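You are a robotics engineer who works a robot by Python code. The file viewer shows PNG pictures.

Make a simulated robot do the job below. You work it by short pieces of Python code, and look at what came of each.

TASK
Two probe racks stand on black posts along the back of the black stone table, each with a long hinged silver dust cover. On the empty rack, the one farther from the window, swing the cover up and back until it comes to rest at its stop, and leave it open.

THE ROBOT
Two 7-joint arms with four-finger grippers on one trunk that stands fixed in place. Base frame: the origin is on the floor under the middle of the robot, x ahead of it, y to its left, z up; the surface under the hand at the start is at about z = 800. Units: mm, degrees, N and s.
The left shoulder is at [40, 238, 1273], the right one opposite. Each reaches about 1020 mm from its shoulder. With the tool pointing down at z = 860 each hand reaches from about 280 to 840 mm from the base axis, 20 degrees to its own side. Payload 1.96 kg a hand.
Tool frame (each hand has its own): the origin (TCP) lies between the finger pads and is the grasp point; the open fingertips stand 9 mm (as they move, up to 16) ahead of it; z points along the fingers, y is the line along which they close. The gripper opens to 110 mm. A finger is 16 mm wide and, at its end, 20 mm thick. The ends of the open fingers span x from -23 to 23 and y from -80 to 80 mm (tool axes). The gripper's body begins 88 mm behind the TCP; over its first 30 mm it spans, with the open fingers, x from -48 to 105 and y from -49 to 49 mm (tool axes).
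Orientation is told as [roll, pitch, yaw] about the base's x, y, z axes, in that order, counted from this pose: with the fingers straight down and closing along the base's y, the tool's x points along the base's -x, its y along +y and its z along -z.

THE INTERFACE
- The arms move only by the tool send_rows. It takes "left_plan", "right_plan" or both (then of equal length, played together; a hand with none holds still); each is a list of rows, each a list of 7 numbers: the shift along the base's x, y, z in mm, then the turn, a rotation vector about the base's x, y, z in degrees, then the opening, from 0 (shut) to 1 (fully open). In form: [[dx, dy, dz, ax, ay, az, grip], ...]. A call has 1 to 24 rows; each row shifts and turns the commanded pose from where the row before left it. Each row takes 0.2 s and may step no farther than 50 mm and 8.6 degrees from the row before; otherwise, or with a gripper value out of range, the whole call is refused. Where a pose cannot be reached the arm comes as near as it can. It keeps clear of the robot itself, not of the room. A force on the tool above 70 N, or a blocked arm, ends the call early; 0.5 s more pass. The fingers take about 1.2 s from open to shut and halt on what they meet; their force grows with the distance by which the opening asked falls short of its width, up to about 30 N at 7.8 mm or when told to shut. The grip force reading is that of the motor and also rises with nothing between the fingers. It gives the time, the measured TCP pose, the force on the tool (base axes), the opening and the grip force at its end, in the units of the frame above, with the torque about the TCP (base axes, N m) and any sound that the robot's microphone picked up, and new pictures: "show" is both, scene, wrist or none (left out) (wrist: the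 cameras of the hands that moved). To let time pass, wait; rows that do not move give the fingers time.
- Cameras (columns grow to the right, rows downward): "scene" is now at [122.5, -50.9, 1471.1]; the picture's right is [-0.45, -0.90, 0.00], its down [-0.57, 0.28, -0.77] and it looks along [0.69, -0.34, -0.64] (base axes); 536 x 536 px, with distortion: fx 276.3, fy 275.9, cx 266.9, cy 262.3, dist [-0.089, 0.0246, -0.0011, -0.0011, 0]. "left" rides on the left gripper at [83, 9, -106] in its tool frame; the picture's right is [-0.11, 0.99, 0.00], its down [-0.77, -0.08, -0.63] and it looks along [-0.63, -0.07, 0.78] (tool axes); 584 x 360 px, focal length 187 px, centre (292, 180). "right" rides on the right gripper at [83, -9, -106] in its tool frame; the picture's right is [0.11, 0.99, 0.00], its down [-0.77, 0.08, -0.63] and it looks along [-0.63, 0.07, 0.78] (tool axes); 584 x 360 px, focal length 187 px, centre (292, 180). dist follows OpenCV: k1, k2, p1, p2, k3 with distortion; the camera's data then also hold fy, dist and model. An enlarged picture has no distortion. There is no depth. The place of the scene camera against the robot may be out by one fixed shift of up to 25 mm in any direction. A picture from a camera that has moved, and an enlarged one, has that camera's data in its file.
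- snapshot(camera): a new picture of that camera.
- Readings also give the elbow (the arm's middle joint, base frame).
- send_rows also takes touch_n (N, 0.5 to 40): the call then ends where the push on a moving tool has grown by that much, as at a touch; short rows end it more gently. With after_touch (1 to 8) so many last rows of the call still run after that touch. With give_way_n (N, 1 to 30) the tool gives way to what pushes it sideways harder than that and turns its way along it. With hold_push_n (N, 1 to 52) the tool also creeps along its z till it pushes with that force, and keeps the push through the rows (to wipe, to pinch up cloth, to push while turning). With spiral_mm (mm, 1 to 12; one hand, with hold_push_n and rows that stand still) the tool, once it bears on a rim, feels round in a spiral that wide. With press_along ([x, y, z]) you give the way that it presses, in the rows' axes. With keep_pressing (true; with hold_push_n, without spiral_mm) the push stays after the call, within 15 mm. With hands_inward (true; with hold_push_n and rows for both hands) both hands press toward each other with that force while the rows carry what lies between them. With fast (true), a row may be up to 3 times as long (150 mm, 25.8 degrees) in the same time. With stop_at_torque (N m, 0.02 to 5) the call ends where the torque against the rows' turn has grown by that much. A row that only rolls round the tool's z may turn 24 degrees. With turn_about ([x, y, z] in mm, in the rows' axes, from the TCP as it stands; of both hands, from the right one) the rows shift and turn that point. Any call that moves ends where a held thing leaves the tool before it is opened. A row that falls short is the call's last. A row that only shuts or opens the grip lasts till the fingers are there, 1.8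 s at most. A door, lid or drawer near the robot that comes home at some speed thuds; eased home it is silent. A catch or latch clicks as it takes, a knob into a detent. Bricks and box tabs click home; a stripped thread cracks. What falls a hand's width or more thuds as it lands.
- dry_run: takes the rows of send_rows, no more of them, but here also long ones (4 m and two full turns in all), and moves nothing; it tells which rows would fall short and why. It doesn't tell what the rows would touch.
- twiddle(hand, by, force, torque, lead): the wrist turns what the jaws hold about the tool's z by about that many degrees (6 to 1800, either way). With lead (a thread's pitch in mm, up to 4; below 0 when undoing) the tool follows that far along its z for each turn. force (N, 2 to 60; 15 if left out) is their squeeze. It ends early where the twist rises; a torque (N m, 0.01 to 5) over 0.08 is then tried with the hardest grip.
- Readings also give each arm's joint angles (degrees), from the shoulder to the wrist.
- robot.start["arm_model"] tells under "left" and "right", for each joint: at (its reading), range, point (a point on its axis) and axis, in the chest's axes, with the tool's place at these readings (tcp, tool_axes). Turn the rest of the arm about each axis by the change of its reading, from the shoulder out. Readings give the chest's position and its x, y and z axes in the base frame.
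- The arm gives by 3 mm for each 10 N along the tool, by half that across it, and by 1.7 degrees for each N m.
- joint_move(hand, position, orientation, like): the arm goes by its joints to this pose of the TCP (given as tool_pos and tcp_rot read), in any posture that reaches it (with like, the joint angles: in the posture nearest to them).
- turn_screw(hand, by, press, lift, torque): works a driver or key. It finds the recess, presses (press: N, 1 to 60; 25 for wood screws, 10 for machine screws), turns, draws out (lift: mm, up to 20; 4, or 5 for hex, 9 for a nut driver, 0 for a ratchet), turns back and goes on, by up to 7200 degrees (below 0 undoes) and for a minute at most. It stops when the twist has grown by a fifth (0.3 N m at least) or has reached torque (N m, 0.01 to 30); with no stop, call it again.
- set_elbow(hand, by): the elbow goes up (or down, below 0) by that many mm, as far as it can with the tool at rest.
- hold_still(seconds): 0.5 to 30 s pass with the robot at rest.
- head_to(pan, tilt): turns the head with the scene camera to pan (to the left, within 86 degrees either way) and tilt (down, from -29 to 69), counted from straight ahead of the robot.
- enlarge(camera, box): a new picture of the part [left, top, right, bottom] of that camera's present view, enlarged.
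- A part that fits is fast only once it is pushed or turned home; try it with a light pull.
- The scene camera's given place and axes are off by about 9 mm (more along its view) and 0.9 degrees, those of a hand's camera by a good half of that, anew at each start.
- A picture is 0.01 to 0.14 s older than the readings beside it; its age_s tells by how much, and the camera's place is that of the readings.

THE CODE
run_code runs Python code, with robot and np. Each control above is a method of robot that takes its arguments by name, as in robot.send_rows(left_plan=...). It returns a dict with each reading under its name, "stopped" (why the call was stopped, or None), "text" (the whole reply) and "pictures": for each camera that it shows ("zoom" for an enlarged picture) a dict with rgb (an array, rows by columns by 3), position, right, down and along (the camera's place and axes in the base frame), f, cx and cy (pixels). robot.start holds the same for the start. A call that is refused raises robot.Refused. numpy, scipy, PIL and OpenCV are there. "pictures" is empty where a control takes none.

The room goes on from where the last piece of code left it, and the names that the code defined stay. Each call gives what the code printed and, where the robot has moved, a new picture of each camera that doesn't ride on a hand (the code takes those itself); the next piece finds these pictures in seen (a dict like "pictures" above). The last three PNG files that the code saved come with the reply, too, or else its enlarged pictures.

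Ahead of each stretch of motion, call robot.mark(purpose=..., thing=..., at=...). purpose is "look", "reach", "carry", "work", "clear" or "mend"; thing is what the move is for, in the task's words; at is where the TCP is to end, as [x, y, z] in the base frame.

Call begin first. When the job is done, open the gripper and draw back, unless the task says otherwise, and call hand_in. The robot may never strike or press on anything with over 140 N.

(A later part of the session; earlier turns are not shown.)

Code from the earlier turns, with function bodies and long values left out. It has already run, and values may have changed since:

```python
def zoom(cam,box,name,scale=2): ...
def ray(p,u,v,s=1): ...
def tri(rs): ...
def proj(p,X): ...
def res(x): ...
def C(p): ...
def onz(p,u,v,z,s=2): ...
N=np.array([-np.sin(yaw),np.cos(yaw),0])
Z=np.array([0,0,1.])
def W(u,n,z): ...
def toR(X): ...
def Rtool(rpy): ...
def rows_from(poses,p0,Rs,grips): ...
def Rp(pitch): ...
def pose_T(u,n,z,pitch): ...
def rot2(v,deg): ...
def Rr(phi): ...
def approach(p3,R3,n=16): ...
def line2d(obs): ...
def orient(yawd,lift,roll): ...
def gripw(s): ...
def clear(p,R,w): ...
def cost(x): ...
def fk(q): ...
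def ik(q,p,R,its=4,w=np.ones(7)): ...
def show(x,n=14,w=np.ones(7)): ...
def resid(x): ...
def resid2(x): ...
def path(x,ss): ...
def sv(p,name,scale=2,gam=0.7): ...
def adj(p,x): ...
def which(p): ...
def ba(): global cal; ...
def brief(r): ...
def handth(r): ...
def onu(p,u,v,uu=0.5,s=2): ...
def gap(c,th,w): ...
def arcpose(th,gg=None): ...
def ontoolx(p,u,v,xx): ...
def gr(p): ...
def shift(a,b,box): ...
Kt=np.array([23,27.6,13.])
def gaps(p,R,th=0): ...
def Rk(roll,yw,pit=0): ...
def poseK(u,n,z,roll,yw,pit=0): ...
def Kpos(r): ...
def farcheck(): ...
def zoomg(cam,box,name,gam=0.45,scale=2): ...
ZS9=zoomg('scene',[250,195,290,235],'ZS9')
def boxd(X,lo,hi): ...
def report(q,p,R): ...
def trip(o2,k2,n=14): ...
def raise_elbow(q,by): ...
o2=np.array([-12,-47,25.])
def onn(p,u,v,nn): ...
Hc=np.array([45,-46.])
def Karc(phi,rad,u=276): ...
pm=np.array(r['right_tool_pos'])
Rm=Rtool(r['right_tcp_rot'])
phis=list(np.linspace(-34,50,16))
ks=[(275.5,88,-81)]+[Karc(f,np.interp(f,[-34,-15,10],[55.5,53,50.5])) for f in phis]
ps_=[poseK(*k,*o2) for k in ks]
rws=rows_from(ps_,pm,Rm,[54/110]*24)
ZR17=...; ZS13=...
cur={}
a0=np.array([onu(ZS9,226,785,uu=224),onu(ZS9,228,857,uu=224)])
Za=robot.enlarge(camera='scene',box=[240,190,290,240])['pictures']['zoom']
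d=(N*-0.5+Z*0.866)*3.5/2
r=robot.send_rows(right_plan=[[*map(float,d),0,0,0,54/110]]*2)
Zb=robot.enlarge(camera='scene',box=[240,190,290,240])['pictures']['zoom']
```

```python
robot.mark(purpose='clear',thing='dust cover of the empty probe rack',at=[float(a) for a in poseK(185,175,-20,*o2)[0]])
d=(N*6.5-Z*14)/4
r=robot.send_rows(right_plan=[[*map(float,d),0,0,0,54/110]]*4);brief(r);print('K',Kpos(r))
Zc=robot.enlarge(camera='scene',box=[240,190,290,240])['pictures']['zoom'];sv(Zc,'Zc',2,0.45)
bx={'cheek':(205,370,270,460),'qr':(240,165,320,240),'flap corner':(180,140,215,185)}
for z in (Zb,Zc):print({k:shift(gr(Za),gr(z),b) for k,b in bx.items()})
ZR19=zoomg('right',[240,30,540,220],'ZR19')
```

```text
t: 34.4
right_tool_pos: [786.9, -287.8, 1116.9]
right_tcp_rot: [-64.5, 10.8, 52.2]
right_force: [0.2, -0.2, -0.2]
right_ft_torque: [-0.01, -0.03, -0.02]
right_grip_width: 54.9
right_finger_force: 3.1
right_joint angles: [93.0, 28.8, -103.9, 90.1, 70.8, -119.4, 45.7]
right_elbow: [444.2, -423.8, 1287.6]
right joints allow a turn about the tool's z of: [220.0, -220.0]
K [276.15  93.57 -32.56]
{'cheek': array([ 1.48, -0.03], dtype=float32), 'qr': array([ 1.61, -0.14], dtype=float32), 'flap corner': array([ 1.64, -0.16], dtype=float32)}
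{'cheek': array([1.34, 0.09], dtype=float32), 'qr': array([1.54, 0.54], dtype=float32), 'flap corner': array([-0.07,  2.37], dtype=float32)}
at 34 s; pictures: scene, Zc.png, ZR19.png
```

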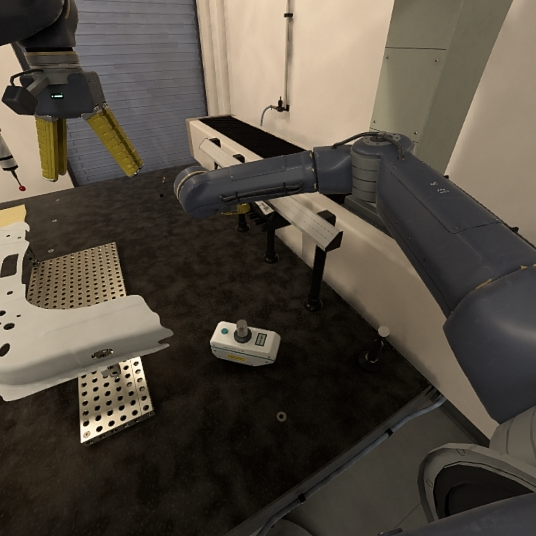

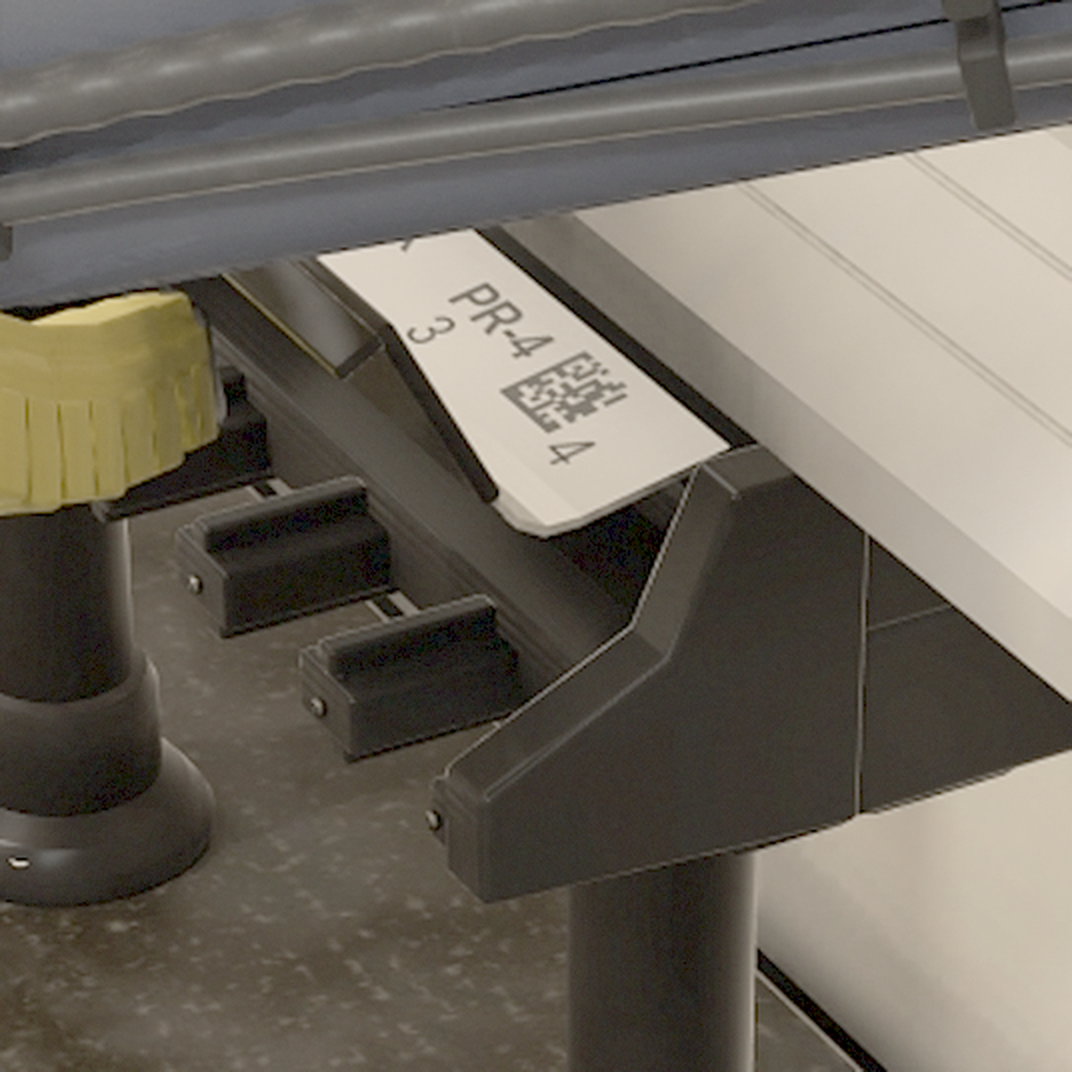

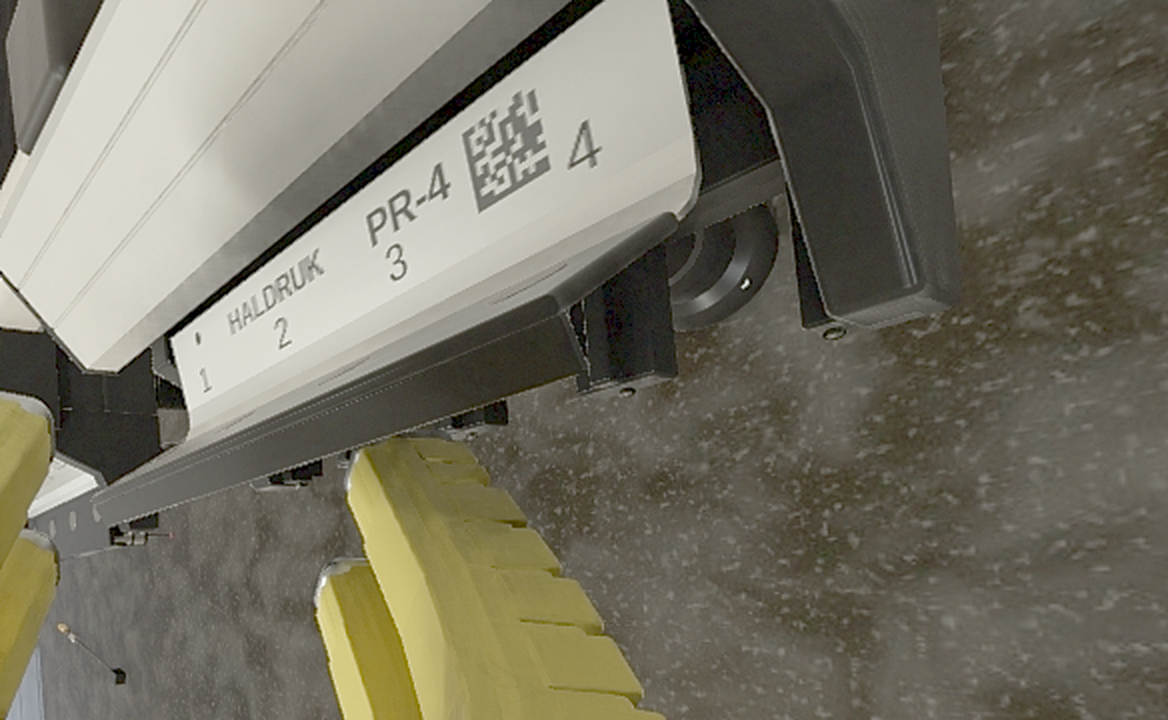

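```python
pm=np.array(r['right_tool_pos']);Rm=Rtool(r['right_tcp_rot']);a=Kpos(r)
e=np.array([165,150,-35.]);b=a+np.array([-20,48,-3])
ts=np.linspace(0,1,10)[1:];s_=0.35*ts+0.65*ts*ts*(3-2*ts)
ps_=[poseK(*((1-s)**2*a+2*s*(1-s)*b+s*s*e),*o2) for s in s_]
gw=[54,54,54,66,80,95,110,110,110]
rws=rows_from(ps_,pm,Rm,[w/110 for w in gw])
q=np.array(r['right_joint angles'])
for p,R in ps_:
    q=ik(q,p,R,6);print(toR(p+R@Kt).round(0),q.round(0),report(q,p,R))
d=robot.dry_run(right_plan=rws)['text'];print(d)
if d.startswith('every'):
    robot.mark(purpose='clear',thing='dust cover of the empty probe rack',at=[float(x) for x in ps_[-1][0]])
    r=robot.send_rows(right_plan=rws,show='wrist');brief(r)
    Zd=robot.enlarge(camera='scene',box=[240,190,290,240])['pictures']['zoom']
    print({k:shift(gr(Za),gr(Zd),b) for k,b in bx.items()})
    ZS14=zoomg('scene',[190,130,350,290],'ZS14',0.55)
    R8=r['pictures']['right'];sv(R8,'R8',2,0.55)
    ZR20=zoomg('right',[230,30,370,130],'ZR20')
```

```text
[273.  99. -33.] [  93.   28. -104.   90.   72. -121.   47.] el [ 445. -420. 1286.] wr [ 634. -140. 1213.] fore 144 up 171 cam 69 fing-mod 6
[268. 108. -33.] [  93.   28. -104.   91.   73. -123.   49.] el [ 446. -416. 1286.] wr [ 628. -132. 1212.] fore 145 up 171 cam 76 fing-mod 14
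[259. 118. -34.] [  93.   27. -104.   93.   75. -126.   52.] el [ 447. -413. 1287.] wr [ 618. -123. 1212.] fore 147 up 171 cam 85 fing-mod 23
[246. 127. -34.] [  93.   27. -104.   96.   78. -129.   56.] el [ 448. -412. 1288.] wr [ 605. -114. 1211.] fore 149 up 172 cam 94 fing-mod 33
[230. 136. -35.] [  94.   27. -105.   99.   82. -133.   61.] el [ 448. -412. 1290.] wr [ 588. -107. 1211.] fore 151 up 174 cam 102 fing-mod 41
[211. 142. -35.] [  94.   27. -106.  102.   86. -138.   66.] el [ 447. -413. 1295.] wr [ 569. -102. 1211.] fore 154 up 179 cam 108 fing-mod 47
[192. 146. -35.] [  95.   28. -107.  106.   90. -141.   72.] el [ 446. -415. 1302.] wr [ 550.  -99. 1211.] fore 159 up 186 cam 112 fing-mod 54
[176. 149. -35.] [  97.   28. -109.  109.   94. -144.   77.] el [ 445. -416. 1310.] wr [ 533.  -97. 1211.] fore 166 up 194 cam 115 fing-mod 63
[165. 150. -35.] [  98.   28. -110.  111.   96. -146.   80.] el [ 444. -416. 1317.] wr [ 523.  -97. 1211.] fore 170 up 201 cam 116 fing-mod 71
every row is in reach
t: 36.5
right_tool_pos: [670.8, -238.9, 1115.2]
right_tcp_rot: [-64.7, 10.5, 51.8]
right_force: [0.0, -0.8, 0.4]
right_ft_torque: [0.01, 0.04, -0.01]
right_grip_width: 110.0
right_finger_force: 0.0
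right_joint angles: [100.2, 26.8, -113.6, 111.4, 95.5, -142.1, 79.9]
right_elbow: [444.0, -410.8, 1331.9]
right joints allow a turn about the tool's z of: [90.0, -250.0]
{'cheek': array([0.17, 0.77], dtype=float32), 'qr': array([-27.88,  41.57], dtype=float32), 'flap corner': None}
at 37 s; pictures: scene, ZS14.png, R8.png, ZR20.png
```

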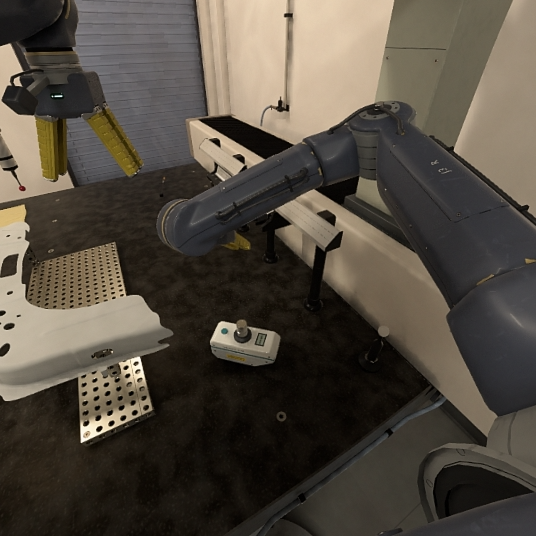

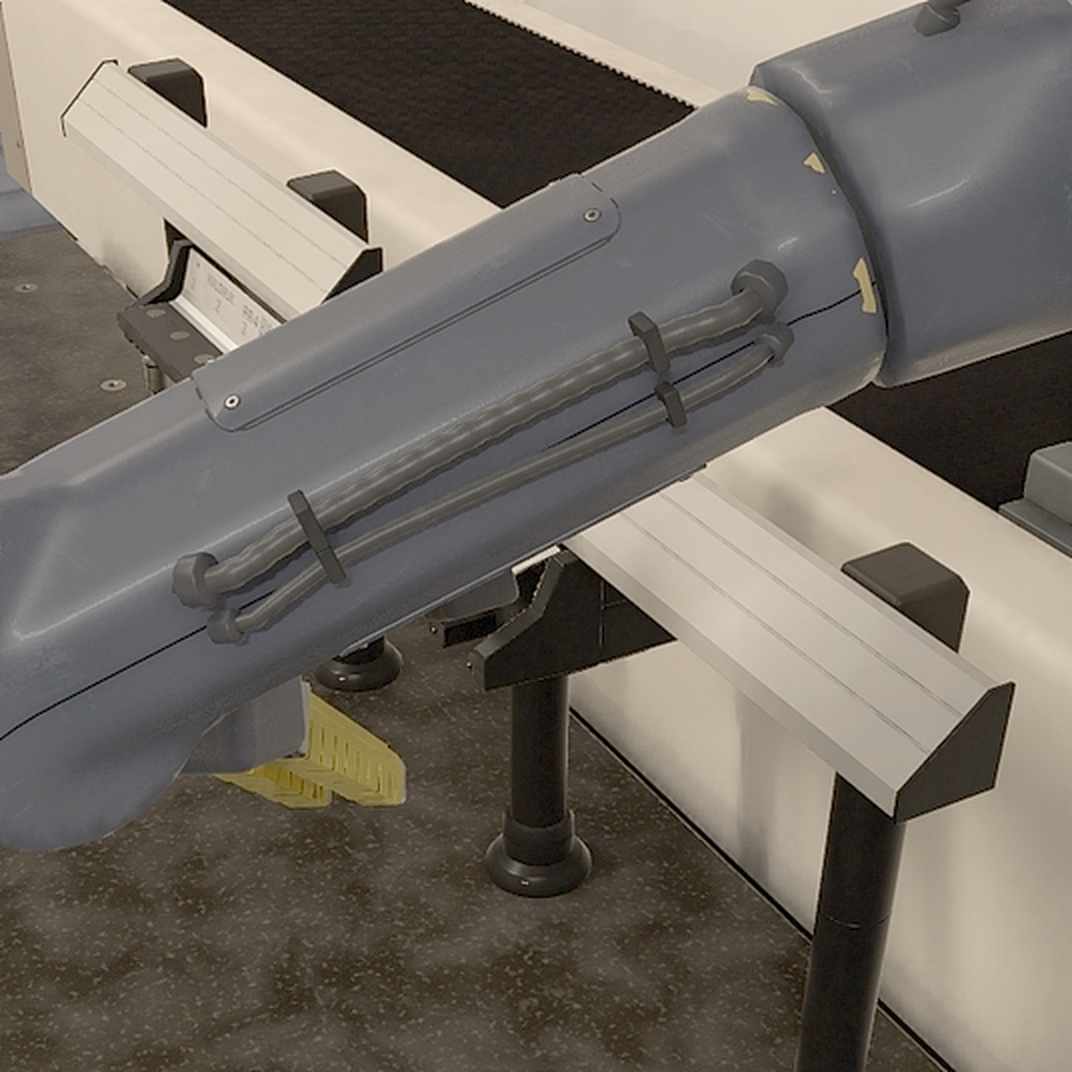

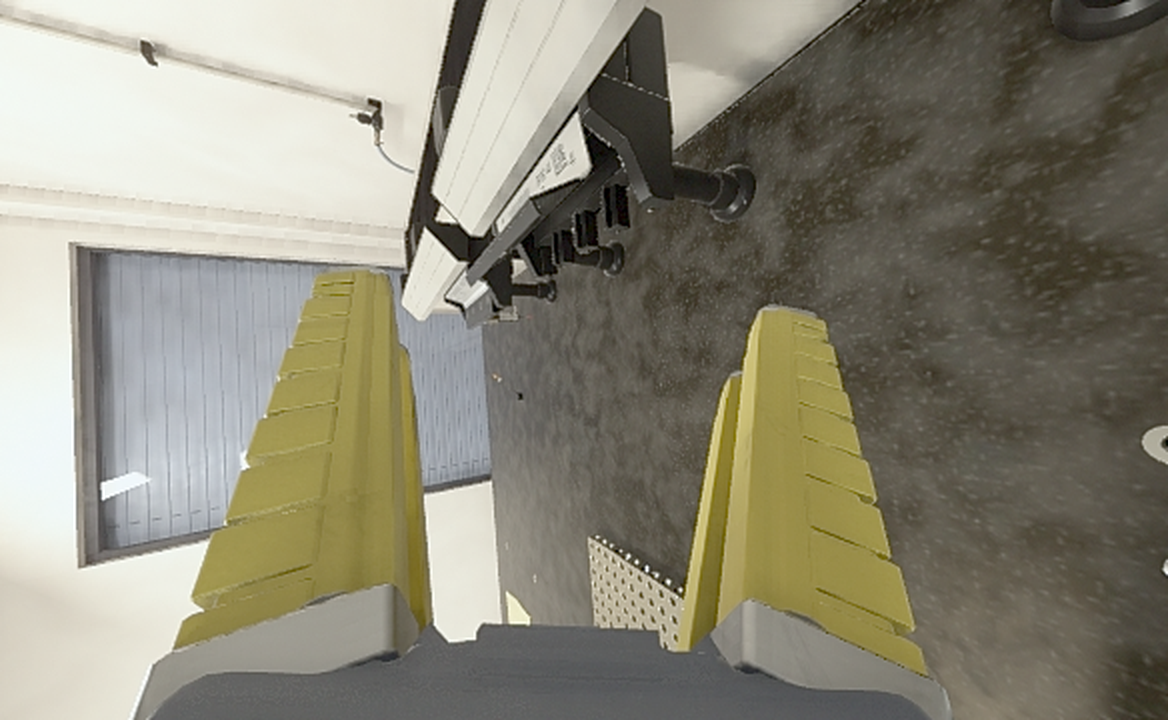

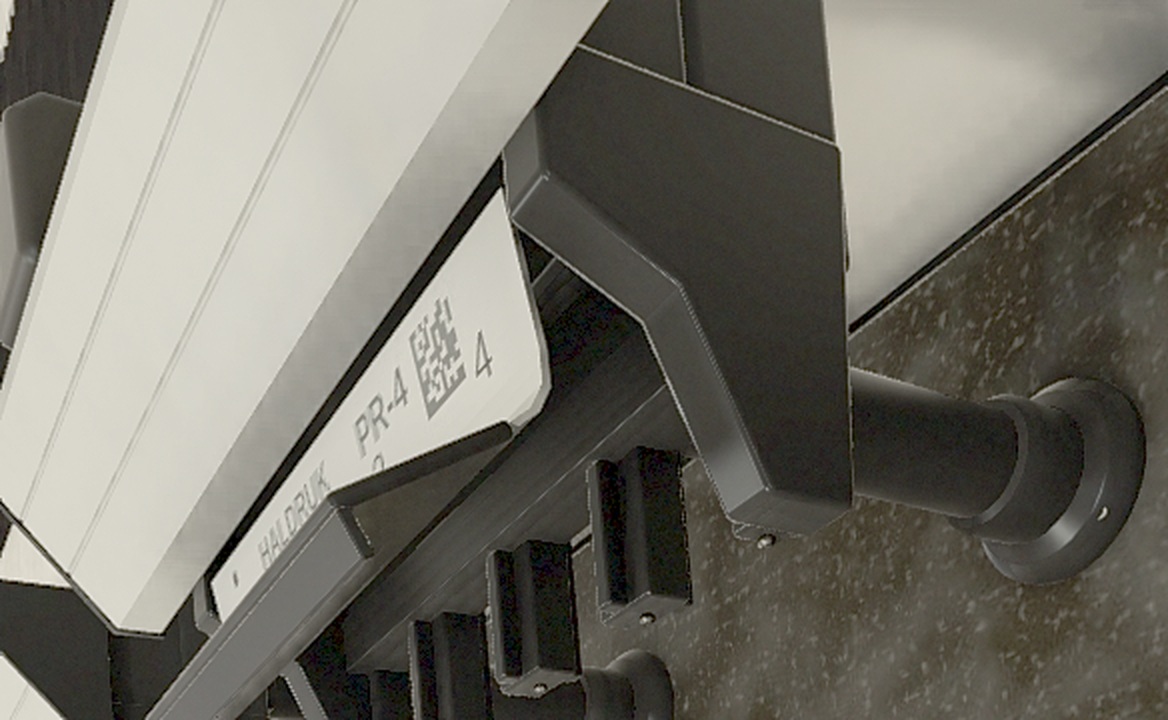

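```python
for k,v in {'flap_nt':[(Zc,382,327),(ZR20,333,503)],'flap_nb':[(Zc,342,376),(ZR20,368,557)]}.items():
    X,e=tri([ray(C(p),u,w,2) for p,u,w in v]);print(k,toR(X),e,onu(*v[0],uu=224),onu(*v[1],uu=224))
r=robot.hold_still(seconds=2)
ZR21=zoomg('right',[230,30,370,130],'ZR21')
print({k:shift(gr(ZR20),gr(ZR21),b) for k,b in {'flap':(150,225,200,285),'cheek':(240,70,290,125),'qr':(195,140,255,215)}.items()})
```

```text
flap_nt [226.03  94.25 -15.83] [0.1 0.1] [ 95.42 -14.6 ] [ 95.22 -14.97]
flap_nb [219.5  103.71 -17.2 ] [0.21 0.21] [101.18 -19.91] [101.72 -19.28]
{'flap': array([-0.87,  0.01], dtype=float32), 'cheek': array([-0.71, -0.06], dtype=float32), 'qr': array([-0.87,  0.09], dtype=float32)}
at 39 s; pictures: scene, ZR21.png
```

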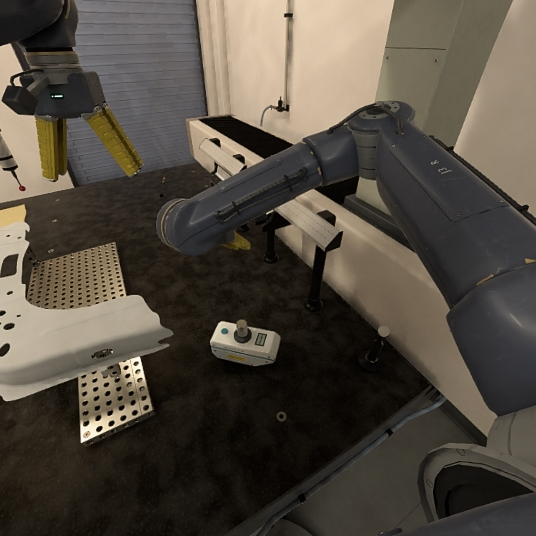

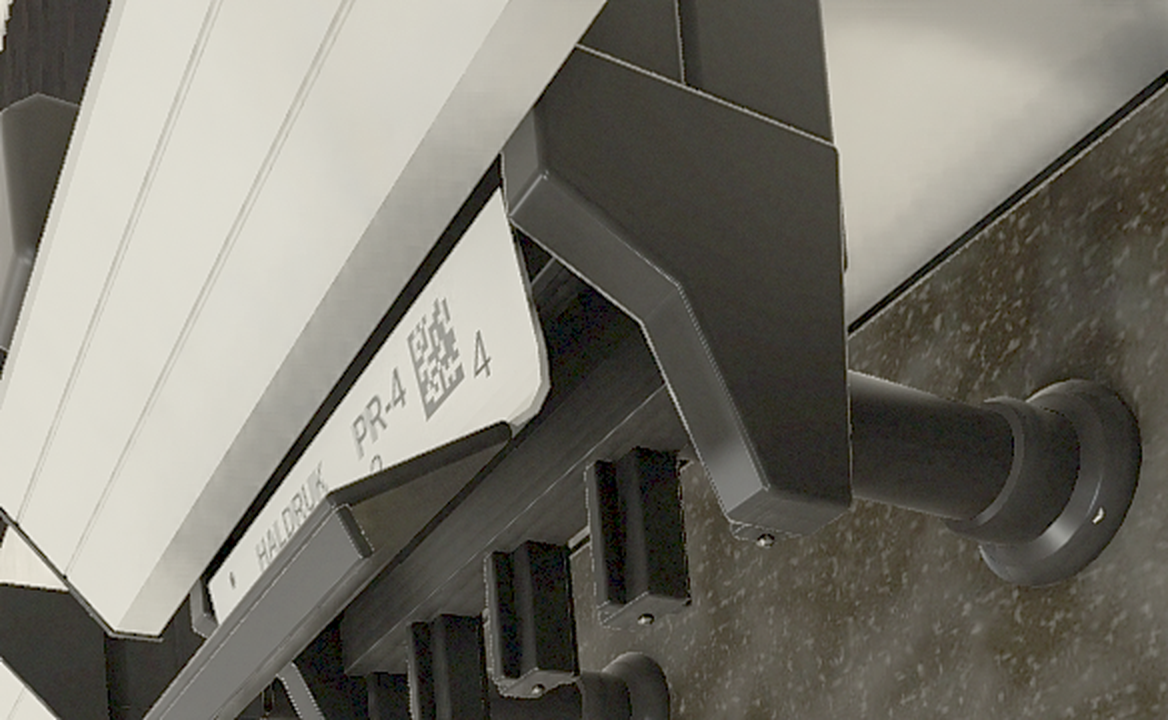

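Request:
hand_in()

```text
Handed in.
```

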